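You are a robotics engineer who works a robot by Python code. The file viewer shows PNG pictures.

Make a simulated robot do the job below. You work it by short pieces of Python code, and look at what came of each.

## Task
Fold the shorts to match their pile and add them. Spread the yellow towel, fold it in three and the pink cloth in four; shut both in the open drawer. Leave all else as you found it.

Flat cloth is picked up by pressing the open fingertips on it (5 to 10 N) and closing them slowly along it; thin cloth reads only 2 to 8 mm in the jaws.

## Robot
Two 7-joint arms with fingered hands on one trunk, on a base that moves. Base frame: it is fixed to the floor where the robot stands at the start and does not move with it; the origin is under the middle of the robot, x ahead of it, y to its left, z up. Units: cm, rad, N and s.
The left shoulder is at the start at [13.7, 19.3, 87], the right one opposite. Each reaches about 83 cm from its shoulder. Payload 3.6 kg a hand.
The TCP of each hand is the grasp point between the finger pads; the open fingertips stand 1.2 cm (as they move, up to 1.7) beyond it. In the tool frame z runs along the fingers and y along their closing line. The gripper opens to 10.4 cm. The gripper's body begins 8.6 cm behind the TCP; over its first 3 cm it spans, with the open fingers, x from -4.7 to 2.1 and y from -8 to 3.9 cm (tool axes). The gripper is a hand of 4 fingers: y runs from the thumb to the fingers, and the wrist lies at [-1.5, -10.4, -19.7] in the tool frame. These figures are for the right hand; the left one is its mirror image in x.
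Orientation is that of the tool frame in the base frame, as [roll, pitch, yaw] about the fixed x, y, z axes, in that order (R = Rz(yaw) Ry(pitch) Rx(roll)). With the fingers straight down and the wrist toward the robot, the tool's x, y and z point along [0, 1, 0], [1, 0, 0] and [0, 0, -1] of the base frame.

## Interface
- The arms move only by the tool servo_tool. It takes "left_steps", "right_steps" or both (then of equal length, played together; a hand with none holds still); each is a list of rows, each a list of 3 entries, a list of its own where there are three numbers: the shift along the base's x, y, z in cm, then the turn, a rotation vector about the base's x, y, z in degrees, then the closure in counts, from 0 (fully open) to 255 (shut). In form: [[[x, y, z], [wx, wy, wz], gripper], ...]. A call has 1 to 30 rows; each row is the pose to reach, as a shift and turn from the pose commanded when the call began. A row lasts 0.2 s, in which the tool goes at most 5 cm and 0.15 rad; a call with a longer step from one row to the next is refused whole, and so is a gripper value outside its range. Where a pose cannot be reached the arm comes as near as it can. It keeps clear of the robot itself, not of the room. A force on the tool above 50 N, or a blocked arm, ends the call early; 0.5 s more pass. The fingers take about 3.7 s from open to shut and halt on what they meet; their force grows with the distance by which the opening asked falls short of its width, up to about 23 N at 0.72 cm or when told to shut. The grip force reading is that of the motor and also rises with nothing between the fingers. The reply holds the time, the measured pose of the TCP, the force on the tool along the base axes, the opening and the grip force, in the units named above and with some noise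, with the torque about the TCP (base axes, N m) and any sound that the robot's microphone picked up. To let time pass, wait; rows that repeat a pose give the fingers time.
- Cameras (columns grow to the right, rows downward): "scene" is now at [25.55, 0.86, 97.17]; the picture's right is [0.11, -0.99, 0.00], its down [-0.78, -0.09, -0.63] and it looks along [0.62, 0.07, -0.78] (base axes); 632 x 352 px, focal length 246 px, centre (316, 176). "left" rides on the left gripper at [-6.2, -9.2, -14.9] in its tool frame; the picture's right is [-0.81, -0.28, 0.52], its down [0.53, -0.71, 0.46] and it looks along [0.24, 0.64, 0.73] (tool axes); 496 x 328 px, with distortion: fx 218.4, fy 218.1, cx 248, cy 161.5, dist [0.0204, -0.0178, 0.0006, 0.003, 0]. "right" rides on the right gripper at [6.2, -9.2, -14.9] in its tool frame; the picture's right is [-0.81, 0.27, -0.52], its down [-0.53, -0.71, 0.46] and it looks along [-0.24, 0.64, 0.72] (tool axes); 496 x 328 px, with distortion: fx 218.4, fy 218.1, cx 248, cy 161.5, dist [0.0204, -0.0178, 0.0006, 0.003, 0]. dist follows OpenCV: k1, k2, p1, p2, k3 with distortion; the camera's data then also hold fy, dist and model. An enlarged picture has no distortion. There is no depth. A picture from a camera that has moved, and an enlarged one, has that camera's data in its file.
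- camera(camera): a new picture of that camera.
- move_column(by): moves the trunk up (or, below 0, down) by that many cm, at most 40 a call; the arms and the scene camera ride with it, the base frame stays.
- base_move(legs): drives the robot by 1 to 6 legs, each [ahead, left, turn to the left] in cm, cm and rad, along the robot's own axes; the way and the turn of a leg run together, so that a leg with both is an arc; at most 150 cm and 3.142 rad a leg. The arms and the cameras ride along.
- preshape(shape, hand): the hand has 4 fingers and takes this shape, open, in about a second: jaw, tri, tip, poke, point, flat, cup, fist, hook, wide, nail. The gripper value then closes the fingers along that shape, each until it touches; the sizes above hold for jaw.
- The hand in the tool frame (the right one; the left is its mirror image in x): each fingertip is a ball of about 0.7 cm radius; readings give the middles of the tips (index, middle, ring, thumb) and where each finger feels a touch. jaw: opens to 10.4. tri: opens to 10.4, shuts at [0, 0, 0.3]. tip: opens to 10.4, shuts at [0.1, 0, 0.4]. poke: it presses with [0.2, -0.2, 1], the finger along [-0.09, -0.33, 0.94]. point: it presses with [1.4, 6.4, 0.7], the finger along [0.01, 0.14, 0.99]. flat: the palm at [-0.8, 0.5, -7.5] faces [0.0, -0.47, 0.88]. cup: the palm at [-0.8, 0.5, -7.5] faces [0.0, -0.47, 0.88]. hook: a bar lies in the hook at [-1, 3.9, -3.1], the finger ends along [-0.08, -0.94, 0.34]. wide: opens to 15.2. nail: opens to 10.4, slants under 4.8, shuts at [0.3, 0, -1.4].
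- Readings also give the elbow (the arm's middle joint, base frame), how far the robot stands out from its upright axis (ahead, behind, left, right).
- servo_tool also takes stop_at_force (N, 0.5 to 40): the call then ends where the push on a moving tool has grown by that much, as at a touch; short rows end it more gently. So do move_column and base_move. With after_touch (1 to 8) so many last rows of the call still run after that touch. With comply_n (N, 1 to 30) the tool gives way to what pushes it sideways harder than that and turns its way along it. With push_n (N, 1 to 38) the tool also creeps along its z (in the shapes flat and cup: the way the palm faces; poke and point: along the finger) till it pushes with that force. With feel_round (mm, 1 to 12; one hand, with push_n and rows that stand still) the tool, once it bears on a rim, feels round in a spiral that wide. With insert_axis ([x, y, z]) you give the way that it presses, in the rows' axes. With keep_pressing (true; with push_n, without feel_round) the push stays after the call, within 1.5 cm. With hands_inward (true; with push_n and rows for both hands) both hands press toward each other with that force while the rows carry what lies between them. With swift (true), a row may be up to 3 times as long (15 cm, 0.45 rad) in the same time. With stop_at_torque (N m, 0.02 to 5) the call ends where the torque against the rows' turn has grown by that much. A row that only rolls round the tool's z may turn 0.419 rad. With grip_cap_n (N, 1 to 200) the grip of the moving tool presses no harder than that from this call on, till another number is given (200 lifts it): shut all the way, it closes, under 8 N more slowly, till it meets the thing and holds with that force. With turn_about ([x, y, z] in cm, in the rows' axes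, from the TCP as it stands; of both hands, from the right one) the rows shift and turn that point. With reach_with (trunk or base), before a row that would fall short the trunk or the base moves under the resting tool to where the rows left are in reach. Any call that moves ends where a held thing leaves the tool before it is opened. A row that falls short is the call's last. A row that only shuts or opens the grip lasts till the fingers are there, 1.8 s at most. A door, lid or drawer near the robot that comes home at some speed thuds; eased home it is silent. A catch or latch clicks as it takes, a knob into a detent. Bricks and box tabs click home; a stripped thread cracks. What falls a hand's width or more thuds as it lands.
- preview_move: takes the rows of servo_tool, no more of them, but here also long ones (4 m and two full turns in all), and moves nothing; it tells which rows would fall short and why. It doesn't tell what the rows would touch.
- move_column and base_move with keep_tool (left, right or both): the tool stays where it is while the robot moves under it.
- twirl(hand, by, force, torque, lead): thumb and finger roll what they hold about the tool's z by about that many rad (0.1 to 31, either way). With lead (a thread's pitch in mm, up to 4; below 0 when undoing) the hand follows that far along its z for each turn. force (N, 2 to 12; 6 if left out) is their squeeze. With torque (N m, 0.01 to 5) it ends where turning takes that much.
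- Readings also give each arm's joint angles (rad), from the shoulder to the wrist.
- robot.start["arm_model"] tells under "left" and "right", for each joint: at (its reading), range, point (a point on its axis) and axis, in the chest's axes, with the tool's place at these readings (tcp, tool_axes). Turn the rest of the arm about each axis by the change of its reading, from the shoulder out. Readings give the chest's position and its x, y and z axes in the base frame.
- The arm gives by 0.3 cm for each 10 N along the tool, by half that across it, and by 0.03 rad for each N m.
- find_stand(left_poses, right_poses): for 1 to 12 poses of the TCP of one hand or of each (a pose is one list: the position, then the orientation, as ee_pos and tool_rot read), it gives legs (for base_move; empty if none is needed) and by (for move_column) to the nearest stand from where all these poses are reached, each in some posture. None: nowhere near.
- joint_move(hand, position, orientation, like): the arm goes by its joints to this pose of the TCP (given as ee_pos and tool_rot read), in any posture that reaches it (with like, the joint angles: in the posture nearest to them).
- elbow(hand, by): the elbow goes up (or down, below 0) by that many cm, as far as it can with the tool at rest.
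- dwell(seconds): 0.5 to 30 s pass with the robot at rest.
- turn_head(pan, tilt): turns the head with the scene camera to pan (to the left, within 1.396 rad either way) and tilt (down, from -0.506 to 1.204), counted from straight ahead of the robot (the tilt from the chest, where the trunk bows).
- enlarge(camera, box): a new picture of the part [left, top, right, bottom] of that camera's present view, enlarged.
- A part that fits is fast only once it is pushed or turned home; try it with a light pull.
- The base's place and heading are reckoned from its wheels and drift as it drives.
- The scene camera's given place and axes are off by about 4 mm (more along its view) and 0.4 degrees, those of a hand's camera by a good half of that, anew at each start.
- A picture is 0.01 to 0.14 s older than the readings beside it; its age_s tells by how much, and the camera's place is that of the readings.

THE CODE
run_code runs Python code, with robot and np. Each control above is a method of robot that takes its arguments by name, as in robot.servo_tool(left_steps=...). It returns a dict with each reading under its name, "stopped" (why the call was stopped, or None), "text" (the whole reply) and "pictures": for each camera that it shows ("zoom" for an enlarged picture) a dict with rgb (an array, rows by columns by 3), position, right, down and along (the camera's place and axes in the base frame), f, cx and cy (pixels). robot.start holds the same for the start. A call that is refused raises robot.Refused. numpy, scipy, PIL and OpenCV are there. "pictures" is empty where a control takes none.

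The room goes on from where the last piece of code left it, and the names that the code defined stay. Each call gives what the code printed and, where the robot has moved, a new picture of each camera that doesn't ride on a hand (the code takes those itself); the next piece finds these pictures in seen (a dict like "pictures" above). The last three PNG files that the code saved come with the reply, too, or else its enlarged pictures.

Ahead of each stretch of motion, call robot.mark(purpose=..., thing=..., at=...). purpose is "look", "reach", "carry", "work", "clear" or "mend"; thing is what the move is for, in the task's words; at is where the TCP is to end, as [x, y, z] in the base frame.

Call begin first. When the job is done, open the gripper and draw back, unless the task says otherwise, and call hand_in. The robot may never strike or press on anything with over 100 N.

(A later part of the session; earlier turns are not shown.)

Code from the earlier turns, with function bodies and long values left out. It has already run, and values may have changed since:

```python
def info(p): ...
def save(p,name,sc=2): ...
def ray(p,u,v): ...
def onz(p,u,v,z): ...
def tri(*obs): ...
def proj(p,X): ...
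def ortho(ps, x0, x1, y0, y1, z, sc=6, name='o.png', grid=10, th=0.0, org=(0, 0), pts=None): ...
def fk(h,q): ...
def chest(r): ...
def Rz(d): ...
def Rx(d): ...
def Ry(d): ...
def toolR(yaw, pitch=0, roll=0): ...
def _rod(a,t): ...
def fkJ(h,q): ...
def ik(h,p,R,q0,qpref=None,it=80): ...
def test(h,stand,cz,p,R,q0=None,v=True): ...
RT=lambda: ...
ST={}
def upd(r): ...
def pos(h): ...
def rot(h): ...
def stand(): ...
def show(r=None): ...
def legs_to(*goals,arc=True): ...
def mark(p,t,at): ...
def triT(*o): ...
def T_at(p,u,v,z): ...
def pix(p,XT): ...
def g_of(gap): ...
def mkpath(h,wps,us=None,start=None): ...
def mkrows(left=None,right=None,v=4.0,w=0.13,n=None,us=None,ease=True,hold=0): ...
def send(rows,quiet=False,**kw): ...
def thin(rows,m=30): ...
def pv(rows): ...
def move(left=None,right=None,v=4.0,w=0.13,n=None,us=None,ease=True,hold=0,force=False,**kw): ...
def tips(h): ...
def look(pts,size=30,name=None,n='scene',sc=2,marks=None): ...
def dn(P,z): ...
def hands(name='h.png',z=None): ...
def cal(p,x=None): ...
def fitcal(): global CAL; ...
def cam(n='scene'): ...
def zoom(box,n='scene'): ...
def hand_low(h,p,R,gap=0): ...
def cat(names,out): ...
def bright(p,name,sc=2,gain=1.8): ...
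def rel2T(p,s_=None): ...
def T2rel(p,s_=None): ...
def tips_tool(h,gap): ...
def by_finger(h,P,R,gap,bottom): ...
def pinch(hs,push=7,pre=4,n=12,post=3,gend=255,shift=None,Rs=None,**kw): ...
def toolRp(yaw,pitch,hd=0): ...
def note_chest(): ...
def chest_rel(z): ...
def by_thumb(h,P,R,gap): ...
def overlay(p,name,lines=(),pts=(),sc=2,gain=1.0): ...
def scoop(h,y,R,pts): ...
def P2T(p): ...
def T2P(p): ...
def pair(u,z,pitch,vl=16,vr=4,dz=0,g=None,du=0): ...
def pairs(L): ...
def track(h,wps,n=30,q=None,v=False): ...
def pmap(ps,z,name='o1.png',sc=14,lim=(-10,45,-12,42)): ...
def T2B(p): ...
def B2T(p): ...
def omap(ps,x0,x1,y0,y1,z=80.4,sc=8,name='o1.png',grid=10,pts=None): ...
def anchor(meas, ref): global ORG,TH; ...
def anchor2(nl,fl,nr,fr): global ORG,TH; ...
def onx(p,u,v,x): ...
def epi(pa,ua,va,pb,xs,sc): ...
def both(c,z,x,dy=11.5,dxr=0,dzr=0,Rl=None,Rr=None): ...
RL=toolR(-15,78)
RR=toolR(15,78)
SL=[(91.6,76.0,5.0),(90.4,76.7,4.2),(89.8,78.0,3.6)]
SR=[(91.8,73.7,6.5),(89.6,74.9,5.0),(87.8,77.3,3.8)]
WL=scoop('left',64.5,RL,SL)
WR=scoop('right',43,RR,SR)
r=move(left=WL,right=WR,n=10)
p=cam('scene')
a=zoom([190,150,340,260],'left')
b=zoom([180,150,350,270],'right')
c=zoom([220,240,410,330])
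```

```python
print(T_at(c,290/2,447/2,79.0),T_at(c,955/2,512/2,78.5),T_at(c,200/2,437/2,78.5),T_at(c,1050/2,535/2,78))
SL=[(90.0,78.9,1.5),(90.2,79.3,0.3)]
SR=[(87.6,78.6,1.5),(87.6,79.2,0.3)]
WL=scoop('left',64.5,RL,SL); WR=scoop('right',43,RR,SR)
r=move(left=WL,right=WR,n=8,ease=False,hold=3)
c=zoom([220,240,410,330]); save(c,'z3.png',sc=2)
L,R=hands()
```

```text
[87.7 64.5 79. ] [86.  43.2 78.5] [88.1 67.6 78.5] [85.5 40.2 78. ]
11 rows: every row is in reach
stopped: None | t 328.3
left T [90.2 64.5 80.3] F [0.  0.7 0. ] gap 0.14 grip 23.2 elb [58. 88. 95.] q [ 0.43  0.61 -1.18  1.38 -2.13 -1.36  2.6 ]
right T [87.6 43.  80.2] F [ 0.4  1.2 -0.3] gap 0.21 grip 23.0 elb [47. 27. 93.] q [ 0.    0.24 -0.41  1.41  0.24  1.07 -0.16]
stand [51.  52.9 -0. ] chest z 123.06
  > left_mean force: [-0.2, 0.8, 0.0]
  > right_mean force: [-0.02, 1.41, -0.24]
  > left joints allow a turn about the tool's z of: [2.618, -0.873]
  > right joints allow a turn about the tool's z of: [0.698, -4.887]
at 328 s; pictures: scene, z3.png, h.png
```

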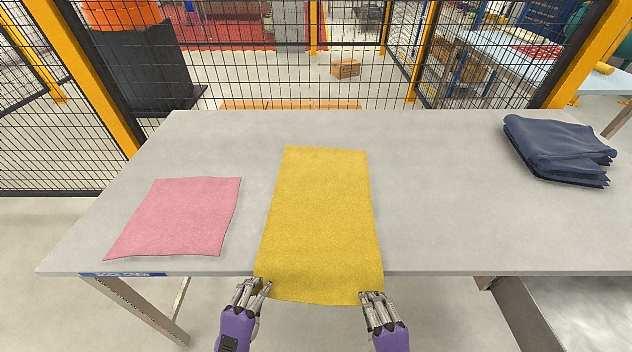

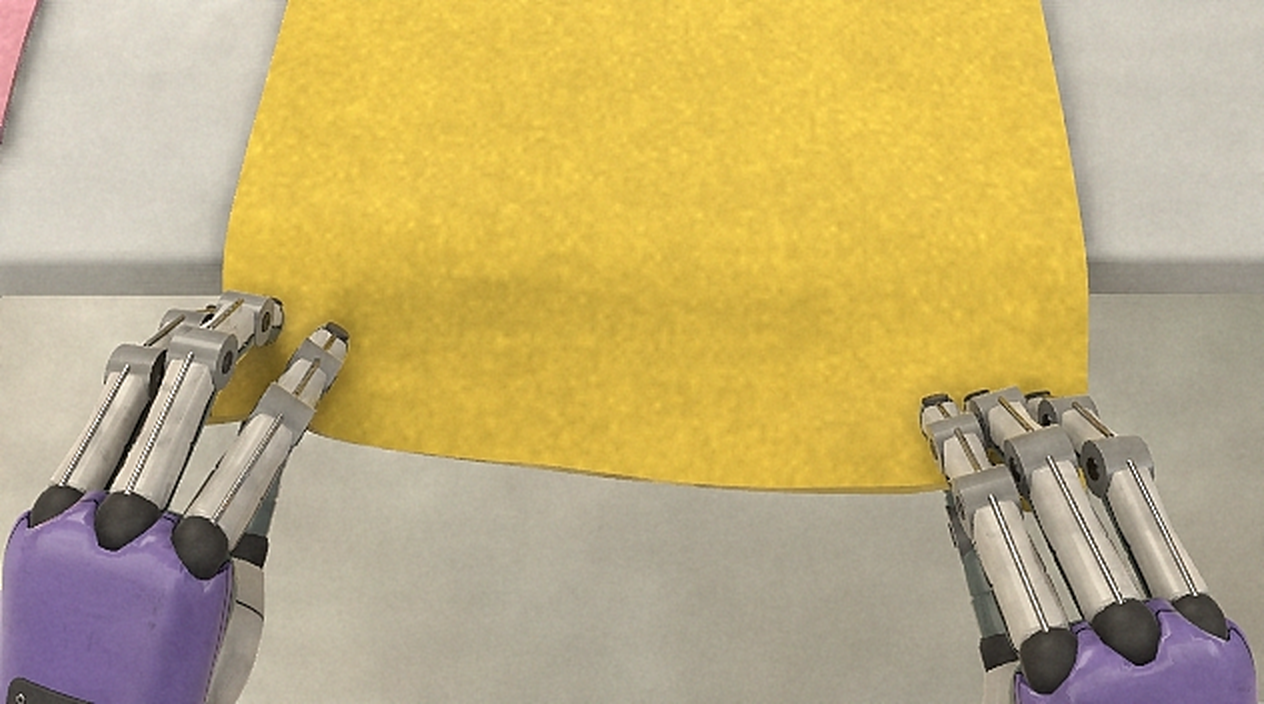

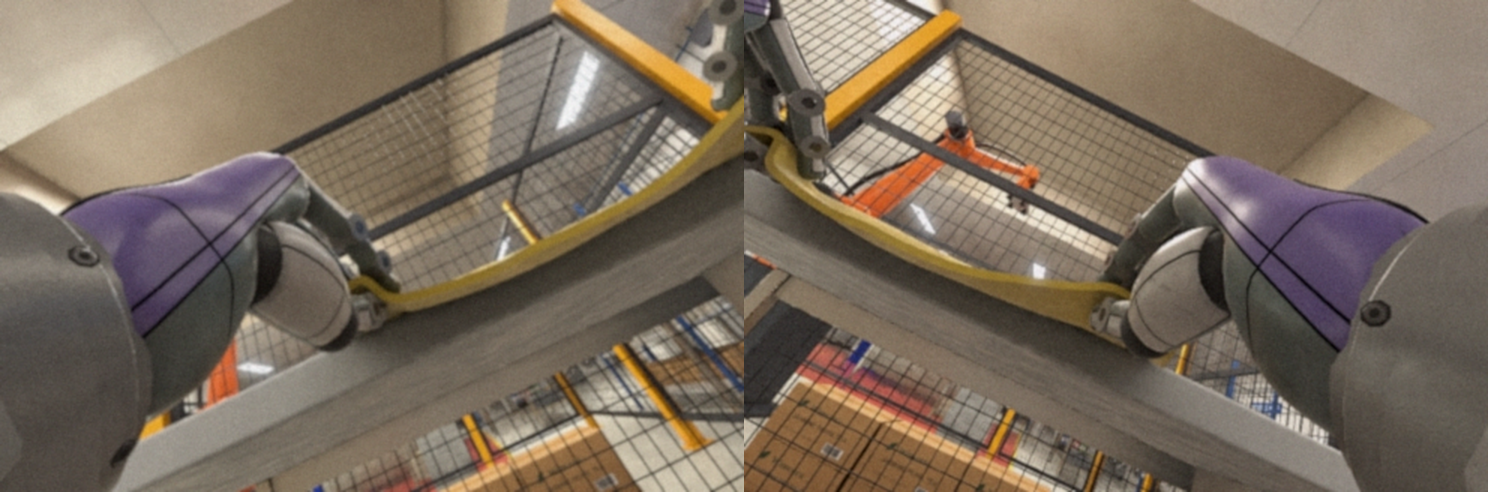

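```python
zr=zoom([260,135,385,170]); save(zr,'z2.png',sc=2)
mark('work','yellow towel',(119,62.7,83))
r=move(left=[((91.5,64.4,84.5),toolR(-15,62),255),((97.8,64.0,89.3),toolR(-15,32),255)],
       right=[((88.9,42.9,84.5),toolR(15,62),255),((95.2,42.5,89.3),toolR(15,32),255)],n=12)
r=robot.base_move(legs=[[15,-1.0,0]]); upd(r); show(r)
p=cam('scene'); save(p,'s.png')
omap([p],80,175,10,125,z=80.2,sc=8)
```

```text
12 rows: every row is in reach
stopped: None | t 331.3
left T [97.8 64.  89.3] F [ 0.1  0.2 -0.1] gap 0.1 grip 23.2 elb [ 65.  95. 103.] q [ 0.73  0.93 -1.01  2.24 -0.35 -0.89  1.28]
right T [95.2 42.4 89.3] F [0.3 0.6 0.2] gap 0.17 grip 23.6 elb [49. 32. 92.] q [ 0.08  0.05 -0.13  2.3   0.16 -0.78 -0.14]
stand [51.  52.9 -0. ] chest z 123.05
  > left joints allow a turn about the tool's z of: [1.396, -2.269]
  > right joints allow a turn about the tool's z of: [0.0, -5.236]
stopped: None | t 333.2
left T [112.7  63.1  89.3] F [ 0.1  0.3 -0.2] gap 0.1 grip 23.0 elb [ 80.  94. 103.] q [ 0.73  0.93 -1.01  2.24 -0.36 -0.89  1.28]
right T [110.2  41.6  89.2] F [ 0.2  0.2 -0.2] gap 0.17 grip 22.7 elb [65. 31. 92.] q [ 0.08  0.06 -0.13  2.3   0.17 -0.78 -0.14]
stand [66.  51.3  0.3] chest z 123.06
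at 333 s; pictures: scene, z2.png, s.png, o1.png
```

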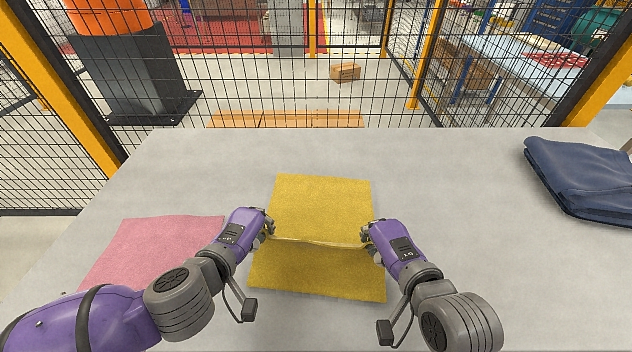

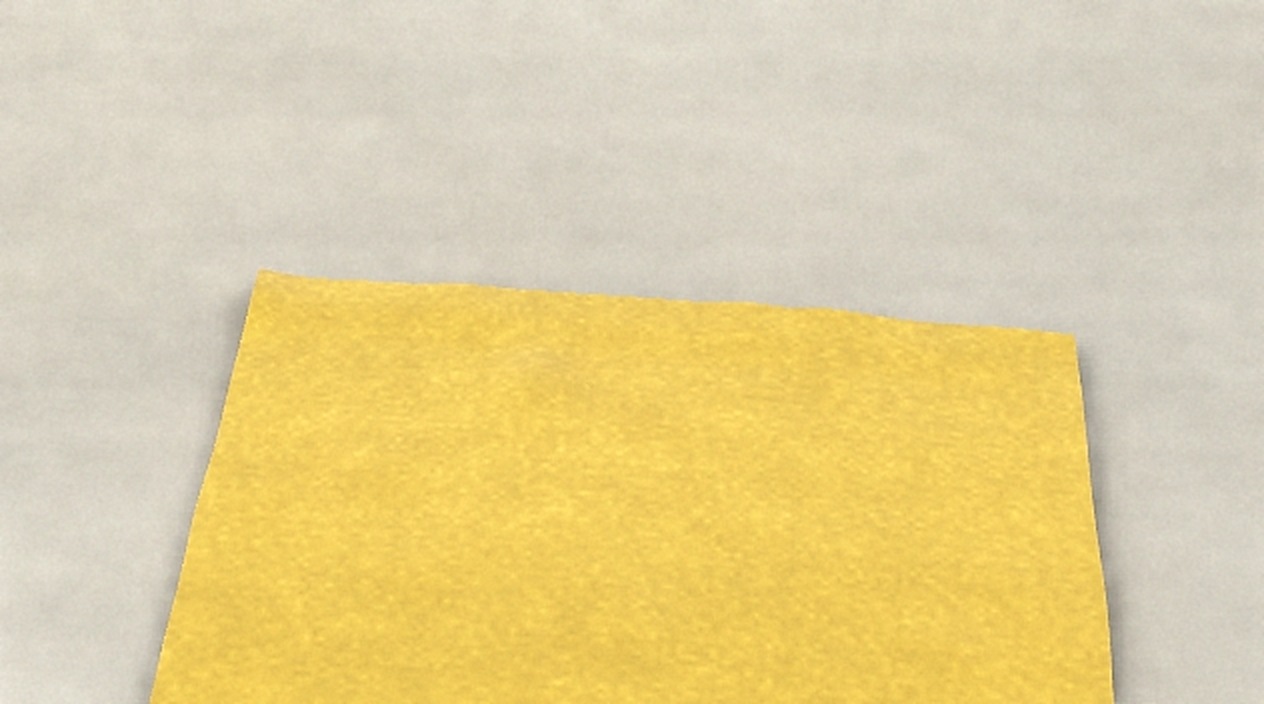

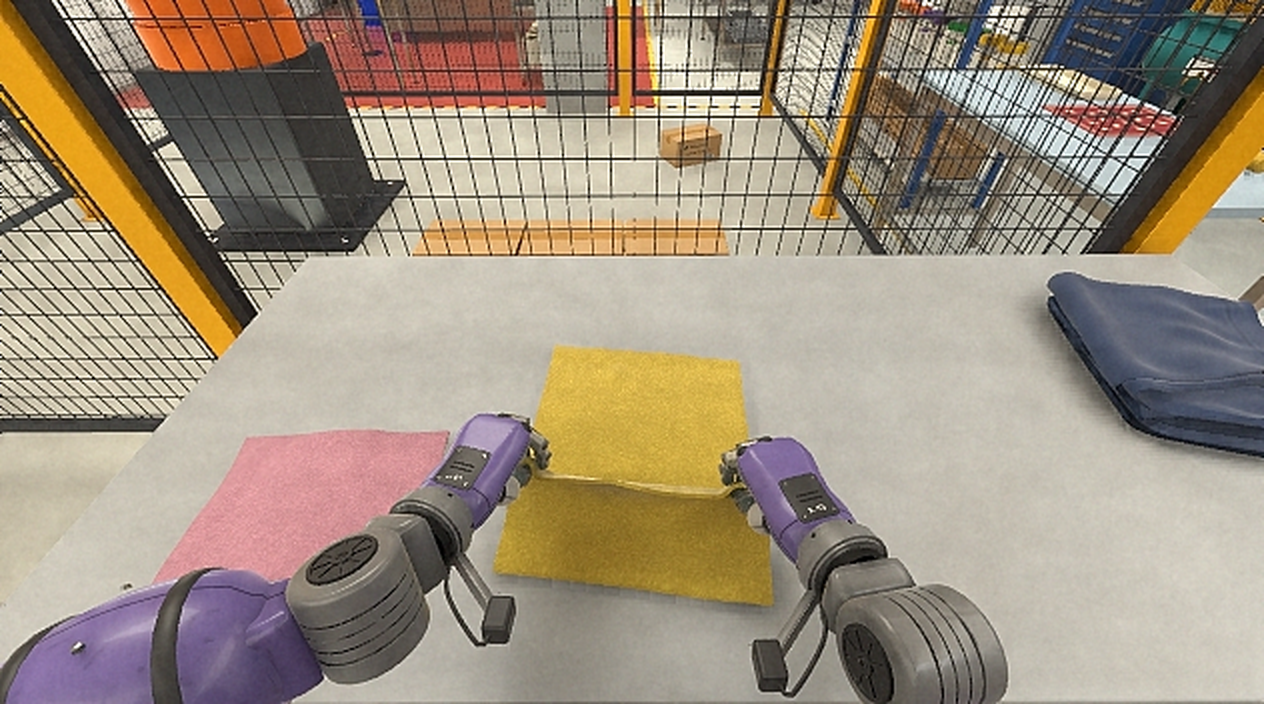

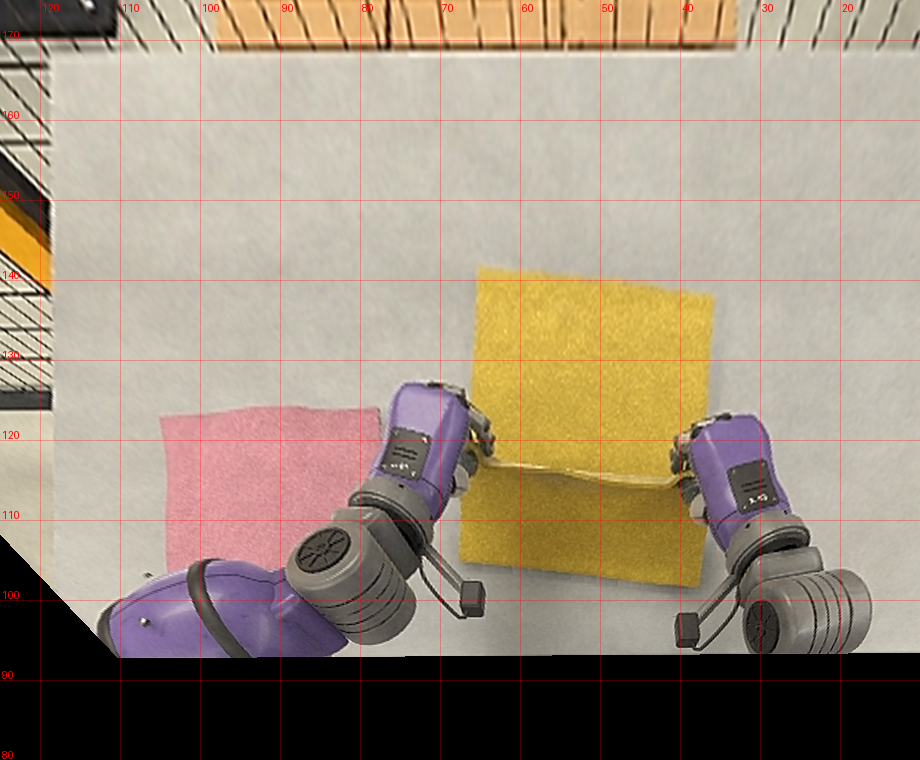

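```python
r=move(left=[((116.0,63.1,86.3),toolR(-12,5),255),((118.7,63.0,83.0),toolR(-10,-18),255)],
       right=[((113.4,41.6,86.3),toolR(12,5),255),((116.0,41.5,83.0),toolR(10,-18),255)],n=11)
p=cam('scene'); save(p,'s.png')
omap([p],90,150,25,80,z=81,sc=14)
L,R=hands()
```

```text
11 rows: every row is in reach
stopped: None | t 336.1
left T [118.6  62.9  83.1] F [-0.2 -1.4 -0.5] gap 0.03 grip 23.0 elb [ 94.  85. 106.] q [ 1.29  0.55 -1.11  1.54  0.79 -1.35  0.69]
right T [116.   41.6  83.1] F [ 0.4  1.6 -0.1] gap 0.17 grip 22.8 elb [88. 27. 96.] q [ 0.87  0.21 -0.45  1.67  0.3  -1.67  0.31]
stand [66.  51.3  0.3] chest z 123.01
  > left joints allow a turn about the tool's z of: [1.571, -1.745]
  > right joints allow a turn about the tool's z of: [1.571, -1.745]
at 336 s; pictures: scene, s.png, o1.png, h.png
```

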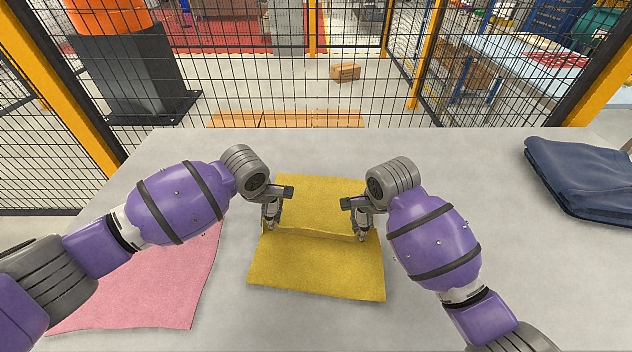

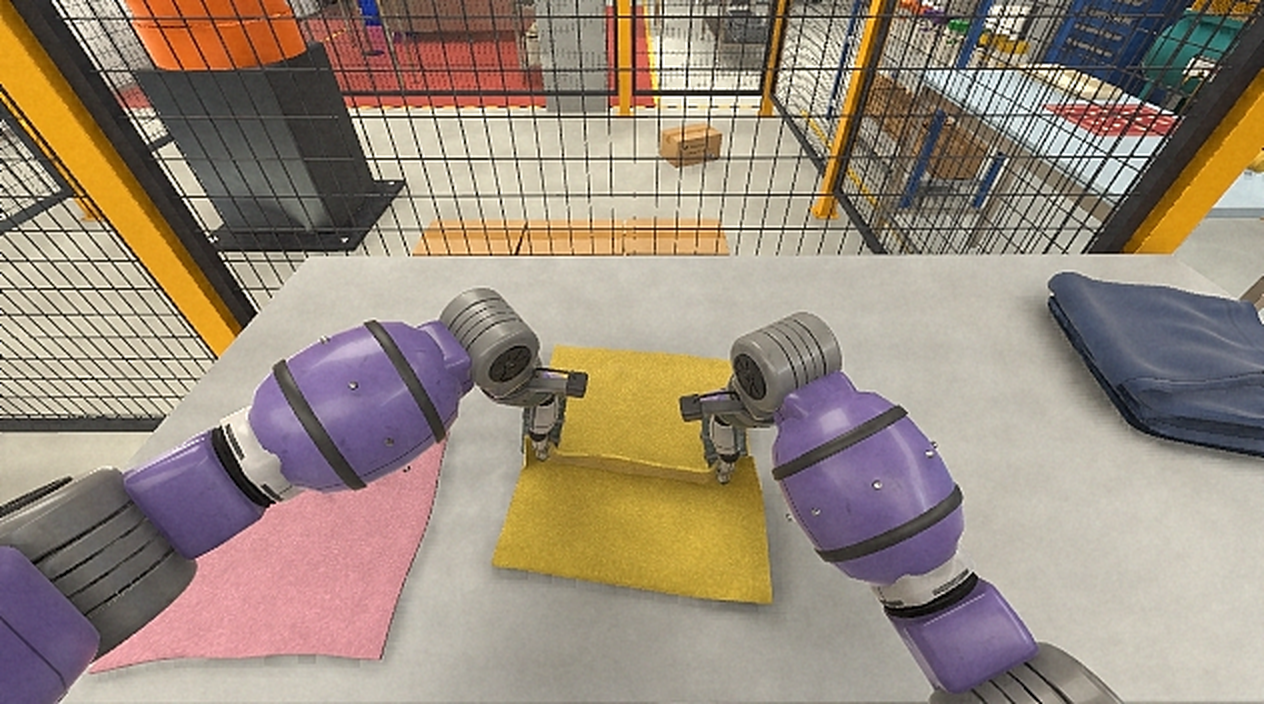

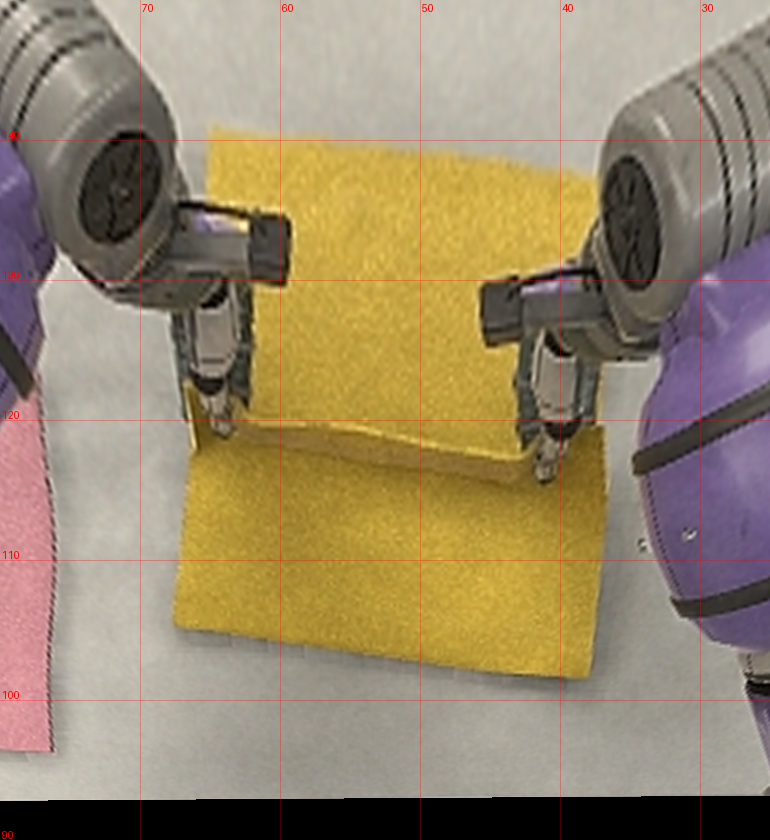

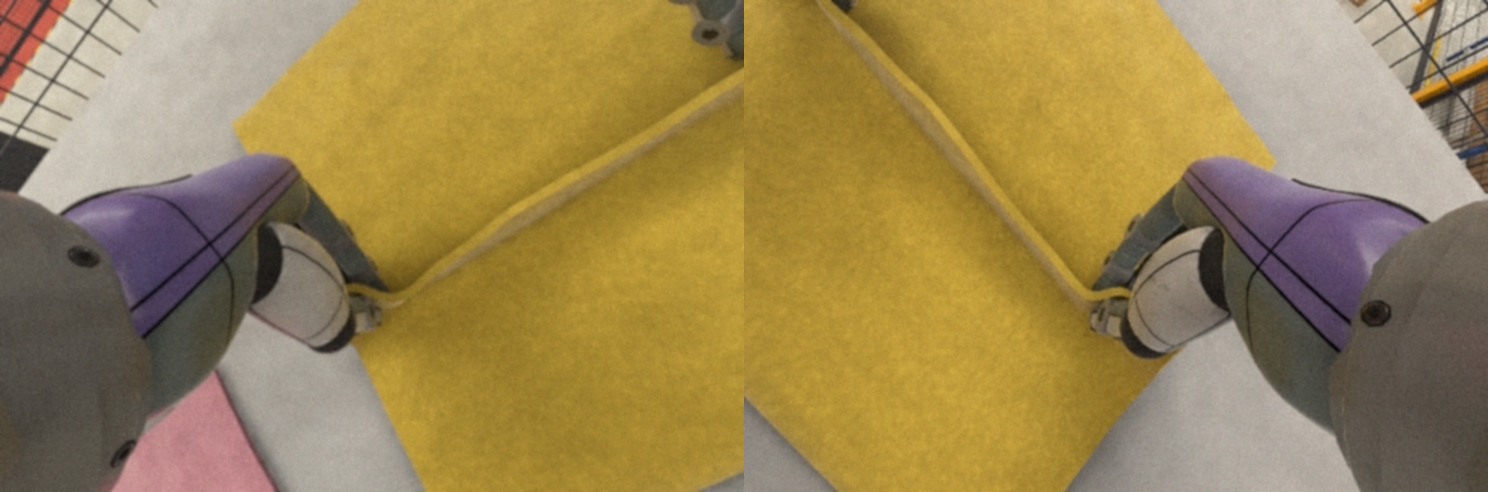

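```python
mark('clear','yellow towel',(105.5,64,88))
g=g_of(4.6)
r=move(left=[((120.3,62.9,83.3),toolR(-10,-14),g_of(3)),((121.3,62.8,85.5),toolR(-10,-8),g),((116,63.2,90),toolR(-9,0),g),((105.5,64.0,88),toolR(-8,10),g)],
       right=[((117.7,41.6,83.3),toolR(10,-14),g_of(3)),((118.7,41.5,85.5),toolR(8,-8),g),((113.3,41.5,90),toolR(3,0),g),((102.8,41.7,88),toolR(-2,10),g)],us=[0.28,0.45,0.65,1],n=21,ease=False)
p=cam('scene'); save(p,'s.png')
omap([p],90,150,25,80,z=81,sc=14)
L,R=hands()
```

```text
21 rows: every row is in reach
stopped: None | t 340.7
left T [105.5  64.1  88. ] F [0.2 0.3 0.2] gap 4.38 grip 0.0 elb [ 82.  95. 105.] q [ 0.9   0.95 -1.14  2.42  0.07 -1.34  1.21]
right T [102.8  41.7  87.9] F [0.4 0.2 0.3] gap 4.41 grip 0.0 elb [71. 22. 92.] q [ 0.28  0.37 -0.59  2.47 -0.29 -1.52  0.68]
stand [66.  51.3  0.3] chest z 123.04
  > left joints allow a turn about the tool's z of: [5.061, -1.396]
  > right joints allow a turn about the tool's z of: [0.698, -5.585]
at 341 s; pictures: scene, s.png, o1.png, h.png
```

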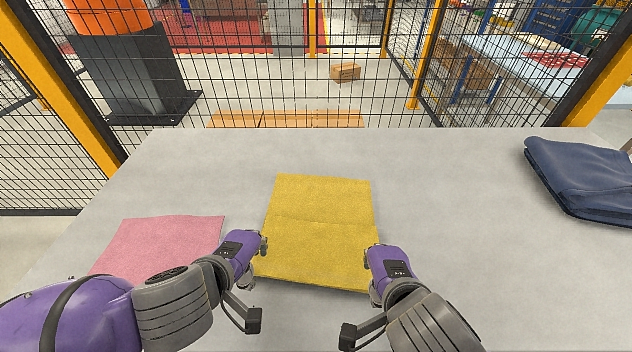

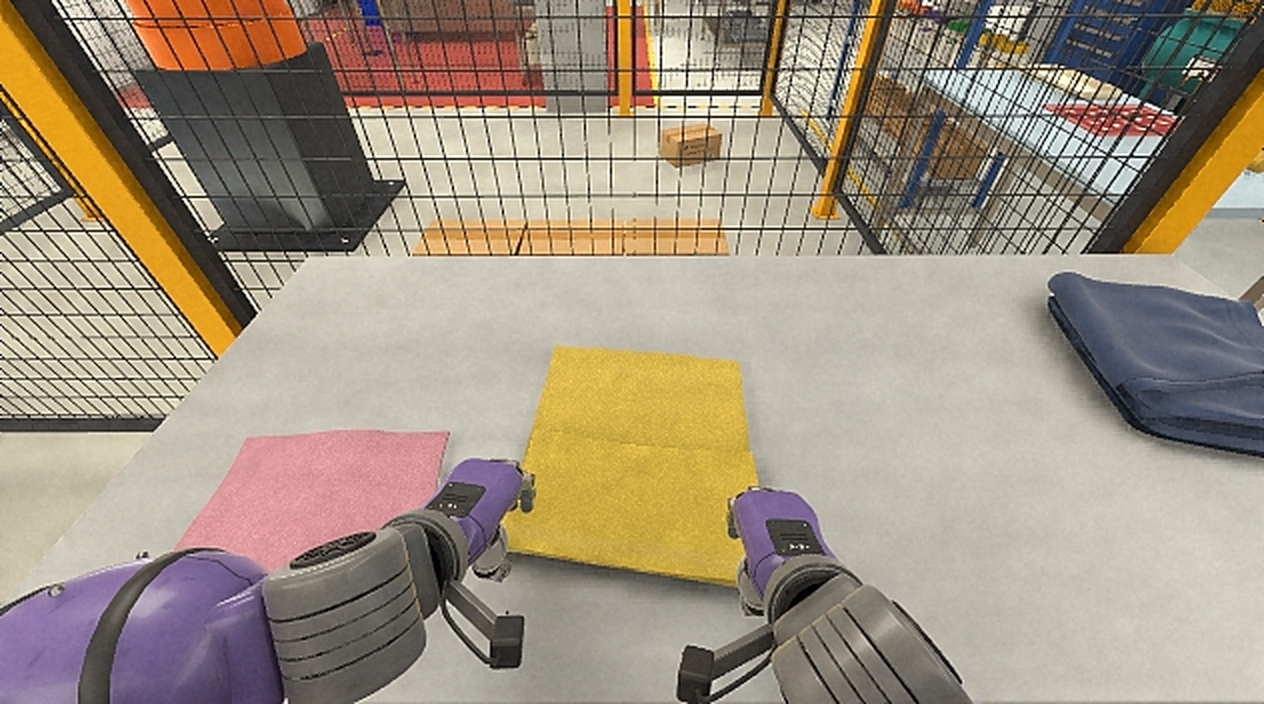

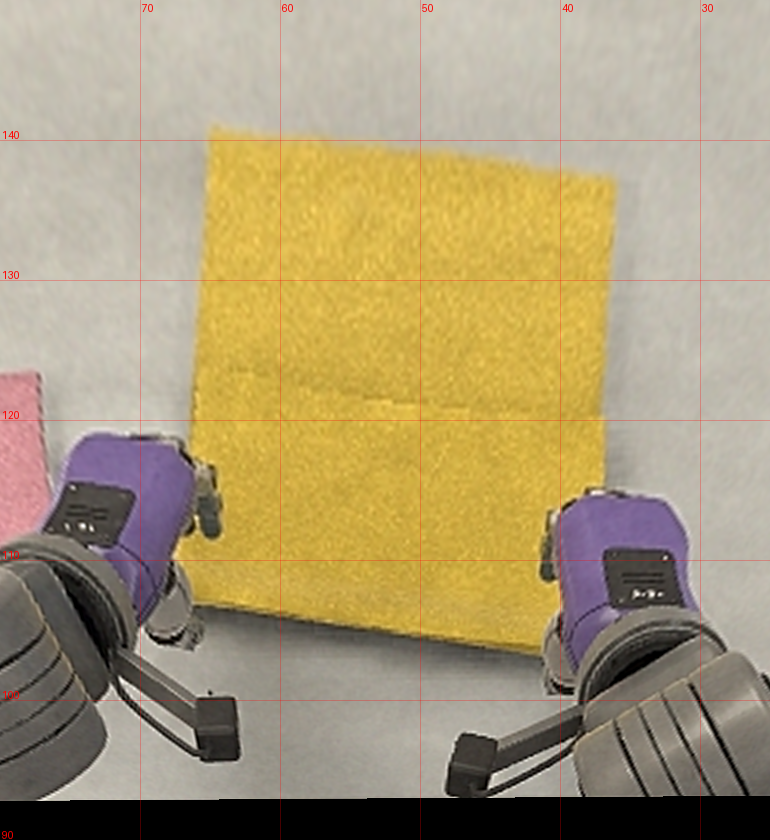

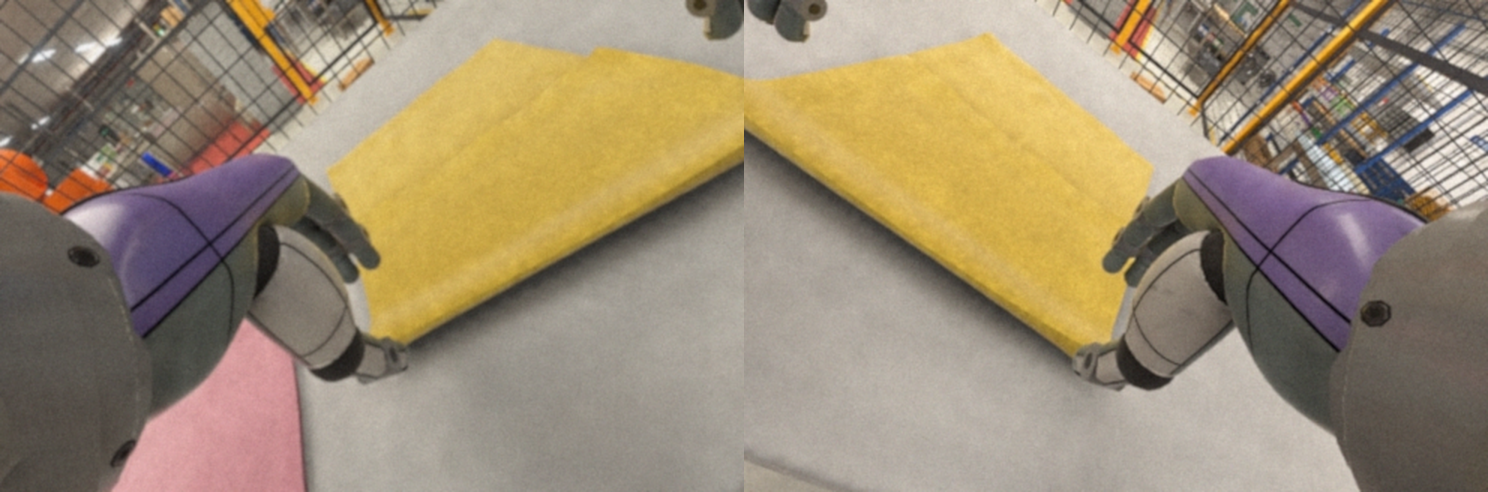

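```python
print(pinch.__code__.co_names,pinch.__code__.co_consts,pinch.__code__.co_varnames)
for P,uv in ((L,[(412,344),(600,238),(740,165)]),(R,[(1072-744,358),(900-744,240),(750-744,138)])):
    print([T_at(P,u/1.5,v/1.5,81).round(1).tolist() for u,v in uv])
RL=toolR(-8,9); RR=toolR(-4,9)
tl=by_thumb('left',np.array([105.3,63.8,80.75]),RL,4.4); tr=by_thumb('right',np.array([102.3,41.9,80.75]),RR,4.4)
print(tl,tr,(tl+tips_tool('left',4.4)@RL.T).round(1),(tr+tips_tool('right',4.4)@RR.T).round(1))
```

```text
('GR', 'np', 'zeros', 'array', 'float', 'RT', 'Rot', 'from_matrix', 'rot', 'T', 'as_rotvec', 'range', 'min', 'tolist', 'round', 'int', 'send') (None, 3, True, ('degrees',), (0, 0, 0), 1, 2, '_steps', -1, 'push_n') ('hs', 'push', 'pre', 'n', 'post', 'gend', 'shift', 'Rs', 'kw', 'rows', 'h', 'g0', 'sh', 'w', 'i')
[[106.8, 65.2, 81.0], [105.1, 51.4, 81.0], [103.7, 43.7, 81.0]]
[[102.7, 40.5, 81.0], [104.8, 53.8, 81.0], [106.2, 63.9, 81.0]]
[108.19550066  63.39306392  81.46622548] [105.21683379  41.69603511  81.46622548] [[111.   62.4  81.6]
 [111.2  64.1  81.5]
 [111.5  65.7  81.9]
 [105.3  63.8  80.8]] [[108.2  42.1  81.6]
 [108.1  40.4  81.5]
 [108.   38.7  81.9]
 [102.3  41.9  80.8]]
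at 341 s; pictures: none, as the robot has not moved
```

```python
tl=by_thumb('left',np.array([105.1,63.8,80.55]),RL,4.4); tr=by_thumb('right',np.array([101.8,41.9,80.55]),RR,4.4)
mark('reach','yellow towel',tl)
r=move(left=[(tl+[0,0,3],RL,None),(tl,RL,None)],right=[(tr+[0,0,3],RR,None),(tr,RR,None)],n=8,stop_at_force=2.5)
print(ST.get('left_touch'),ST.get('right_touch'))
L,R=hands()
c=zoom([220,240,410,330]); save(c,'z3.png',sc=2)
```

```text
8 rows: every row is in reach
stopped: stopped in row 8 (left hand): the force on the tool changed by as much as was asked; the commanded pose now lies on the row's line, as far along as the tool got | t 344.4
left T [108.   63.4  81.8] F [0.4 0.2 0.3] gap 4.41 grip 0.0 elb [ 83.  93. 103.] q [ 0.86  0.86 -1.18  2.18  0.   -1.18  1.22]
right T [104.7  41.7  81.8] F [0.5 0.3 0.3] gap 4.44 grip 0.0 elb [70. 23. 92.] q [ 0.26  0.35 -0.59  2.25 -0.35 -1.33  0.76]
stand [66.  51.3  0.3] chest z 123.08
  > left_touch: [-, -, -, [-0.39, -3.42, 1.16]]
  > left joints allow a turn about the tool's z of: [1.047, -1.745]
  > right joints allow a turn about the tool's z of: [0.524, -5.411]
  > stopped in row 8 (left hand): the force on the tool changed by as much as was asked; the commanded pose now lies on the row's line, as far along as the tool got
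[None, None, None, [-0.39, -3.42, 1.16]] None
at 344 s; pictures: scene, h.png, z3.png
```

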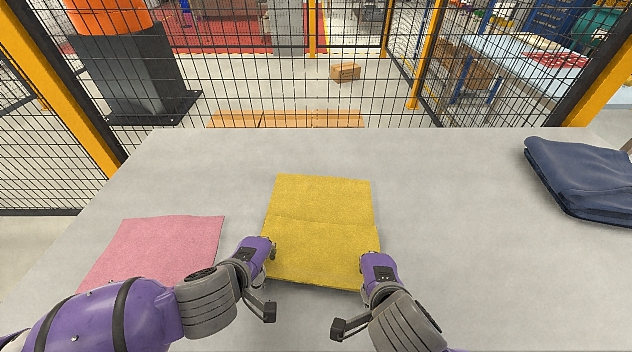

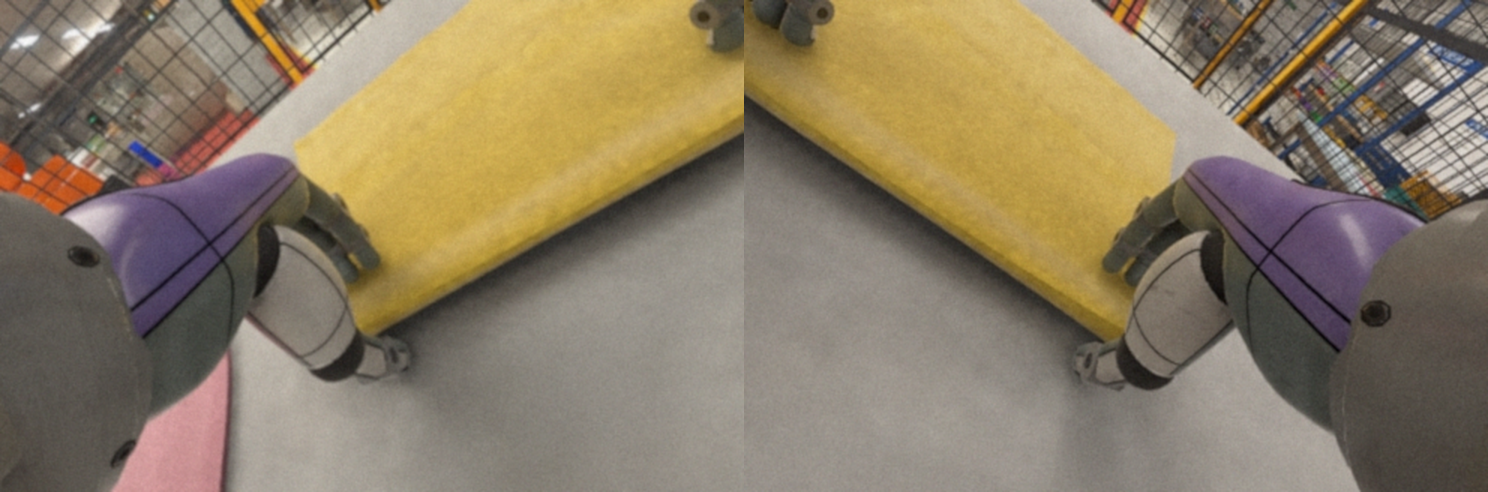

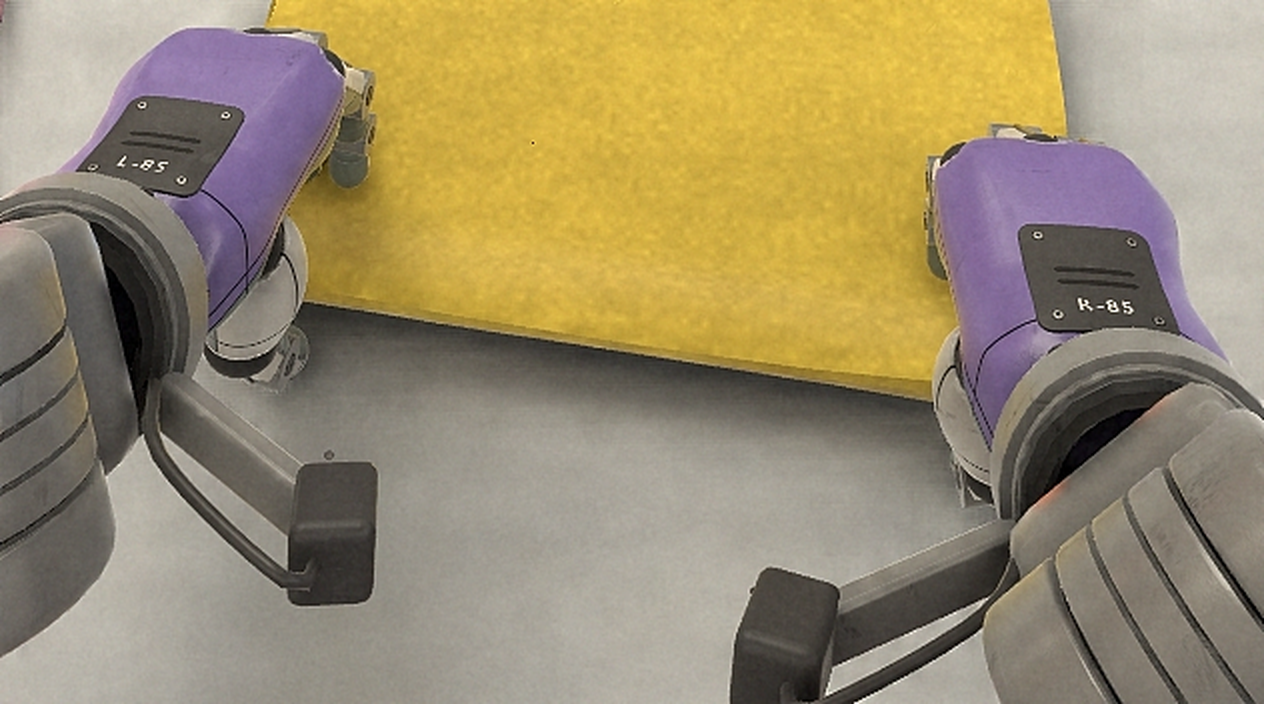

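```python
mark('work','yellow towel',pos('left')+[1.6,-0.2,0])
r=pinch(['left','right'],push=4,pre=2,n=11,post=3,shift={'left':(1.6,-0.2,0),'right':(1.6,-0.1,0)},Rs={'left':toolR(-8,4),'right':toolR(-4,4)})
L,R=hands()
c=zoom([220,240,410,330]); save(c,'z3.png',sc=2)
```

```text
stopped: None | t 347.9
left T [109.6  63.1  81.6] F [-1.1 -0.8  5.2] gap 0.98 grip 22.8 elb [ 84.  92. 103.] q [ 0.93  0.81 -1.16  2.11  0.16 -1.2   1.14]
right T [106.3  41.6  81.8] F [-0.3  2.   3.9] gap 1.05 grip 23.0 elb [73. 24. 92.] q [ 0.35  0.31 -0.55  2.2  -0.22 -1.43  0.7 ]
stand [66.  51.3  0.3] chest z 123.09
  > left_mean force: [-0.96, -0.88, 4.82]
  > right_mean force: [-1.29, 1.26, 4.44]
  > left joints allow a turn about the tool's z of: [4.189, -1.571]
  > right joints allow a turn about the tool's z of: [1.222, -4.712]
at 348 s; pictures: scene, h.png, z3.png
```

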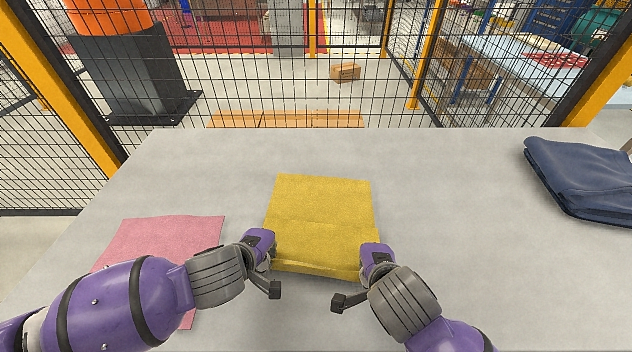

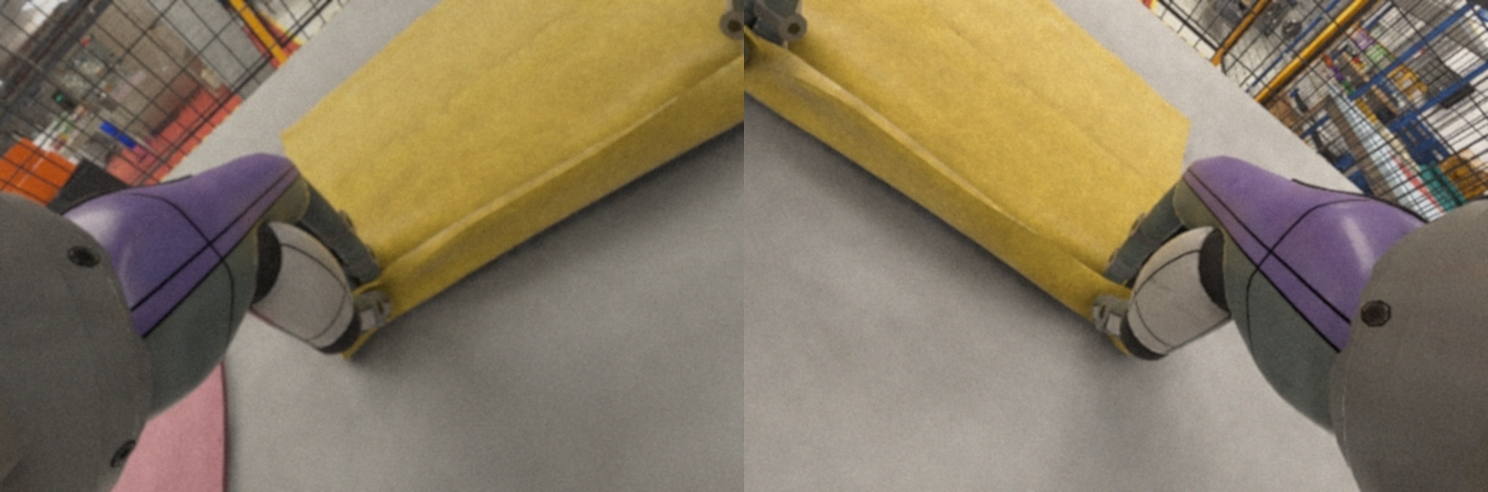

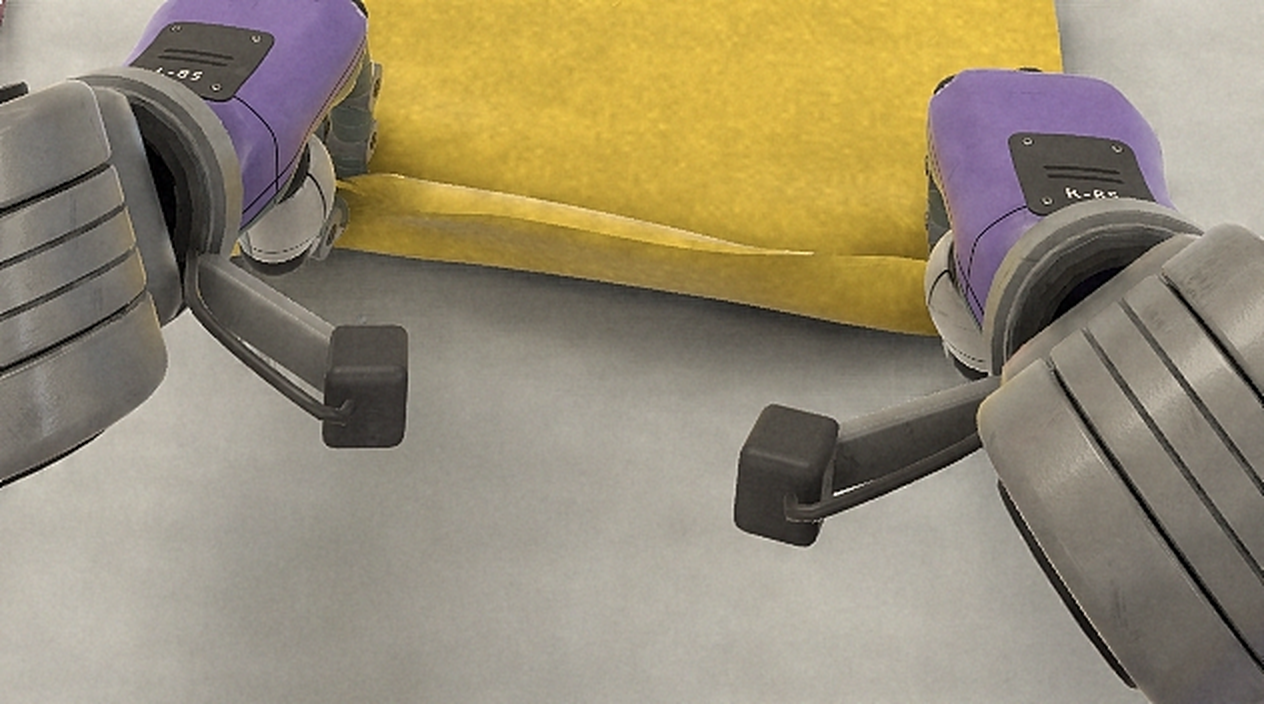

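```python
mark('work','yellow towel',(137,61.5,83.5))
r=move(left=[((111.5,63.0,85.5),toolR(-8,8),255),((119.2,62.6,93.3),toolR(-8,12),255)],
       right=[((108.3,41.5,85.6),toolR(-4,8),255),((116.0,41.1,93.3),toolR(-2,12),255)],n=10)
r=robot.base_move(legs=[[8,-0.5,0]]); upd(r); show(r)
p=cam('scene'); save(p,'s.png')
omap([p],100,175,10,125,z=80.4,sc=8)
L,R=hands()
```

```text
10 rows: every row is in reach
stopped: None | t 350.6
left T [119.3  62.7  93.2] F [-0.   0.2 -0.2] gap 0.91 grip 22.9 elb [ 90.  90. 106.] q [ 1.19  0.74 -1.03  2.05  0.36 -1.27  0.99]
right T [116.   41.   93.1] F [0.2 0.  0.1] gap 0.88 grip 23.3 elb [83. 26. 94.] q [ 0.68  0.25 -0.45  2.17 -0.08 -1.57  0.54]
stand [66.  51.3  0.3] chest z 123.13
  > left joints allow a turn about the tool's z of: [3.84, -1.047]
  > right joints allow a turn about the tool's z of: [1.396, -4.189]
stopped: None | t 352.4
left T [127.1  62.3  93.1] F [ 0.2  0.1 -0.3] gap 0.91 grip 23.7 elb [ 98.  90. 106.] q [ 1.19  0.75 -1.03  2.05  0.36 -1.27  0.99]
right T [123.9  40.6  93.1] F [ 0.3  0.  -0.4] gap 0.88 grip 23.4 elb [91. 25. 94.] q [ 0.68  0.25 -0.45  2.17 -0.06 -1.57  0.54]
stand [73.3 50.9  0.5] chest z 123.12
at 353 s; pictures: scene, s.png, o1.png, h.png
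```

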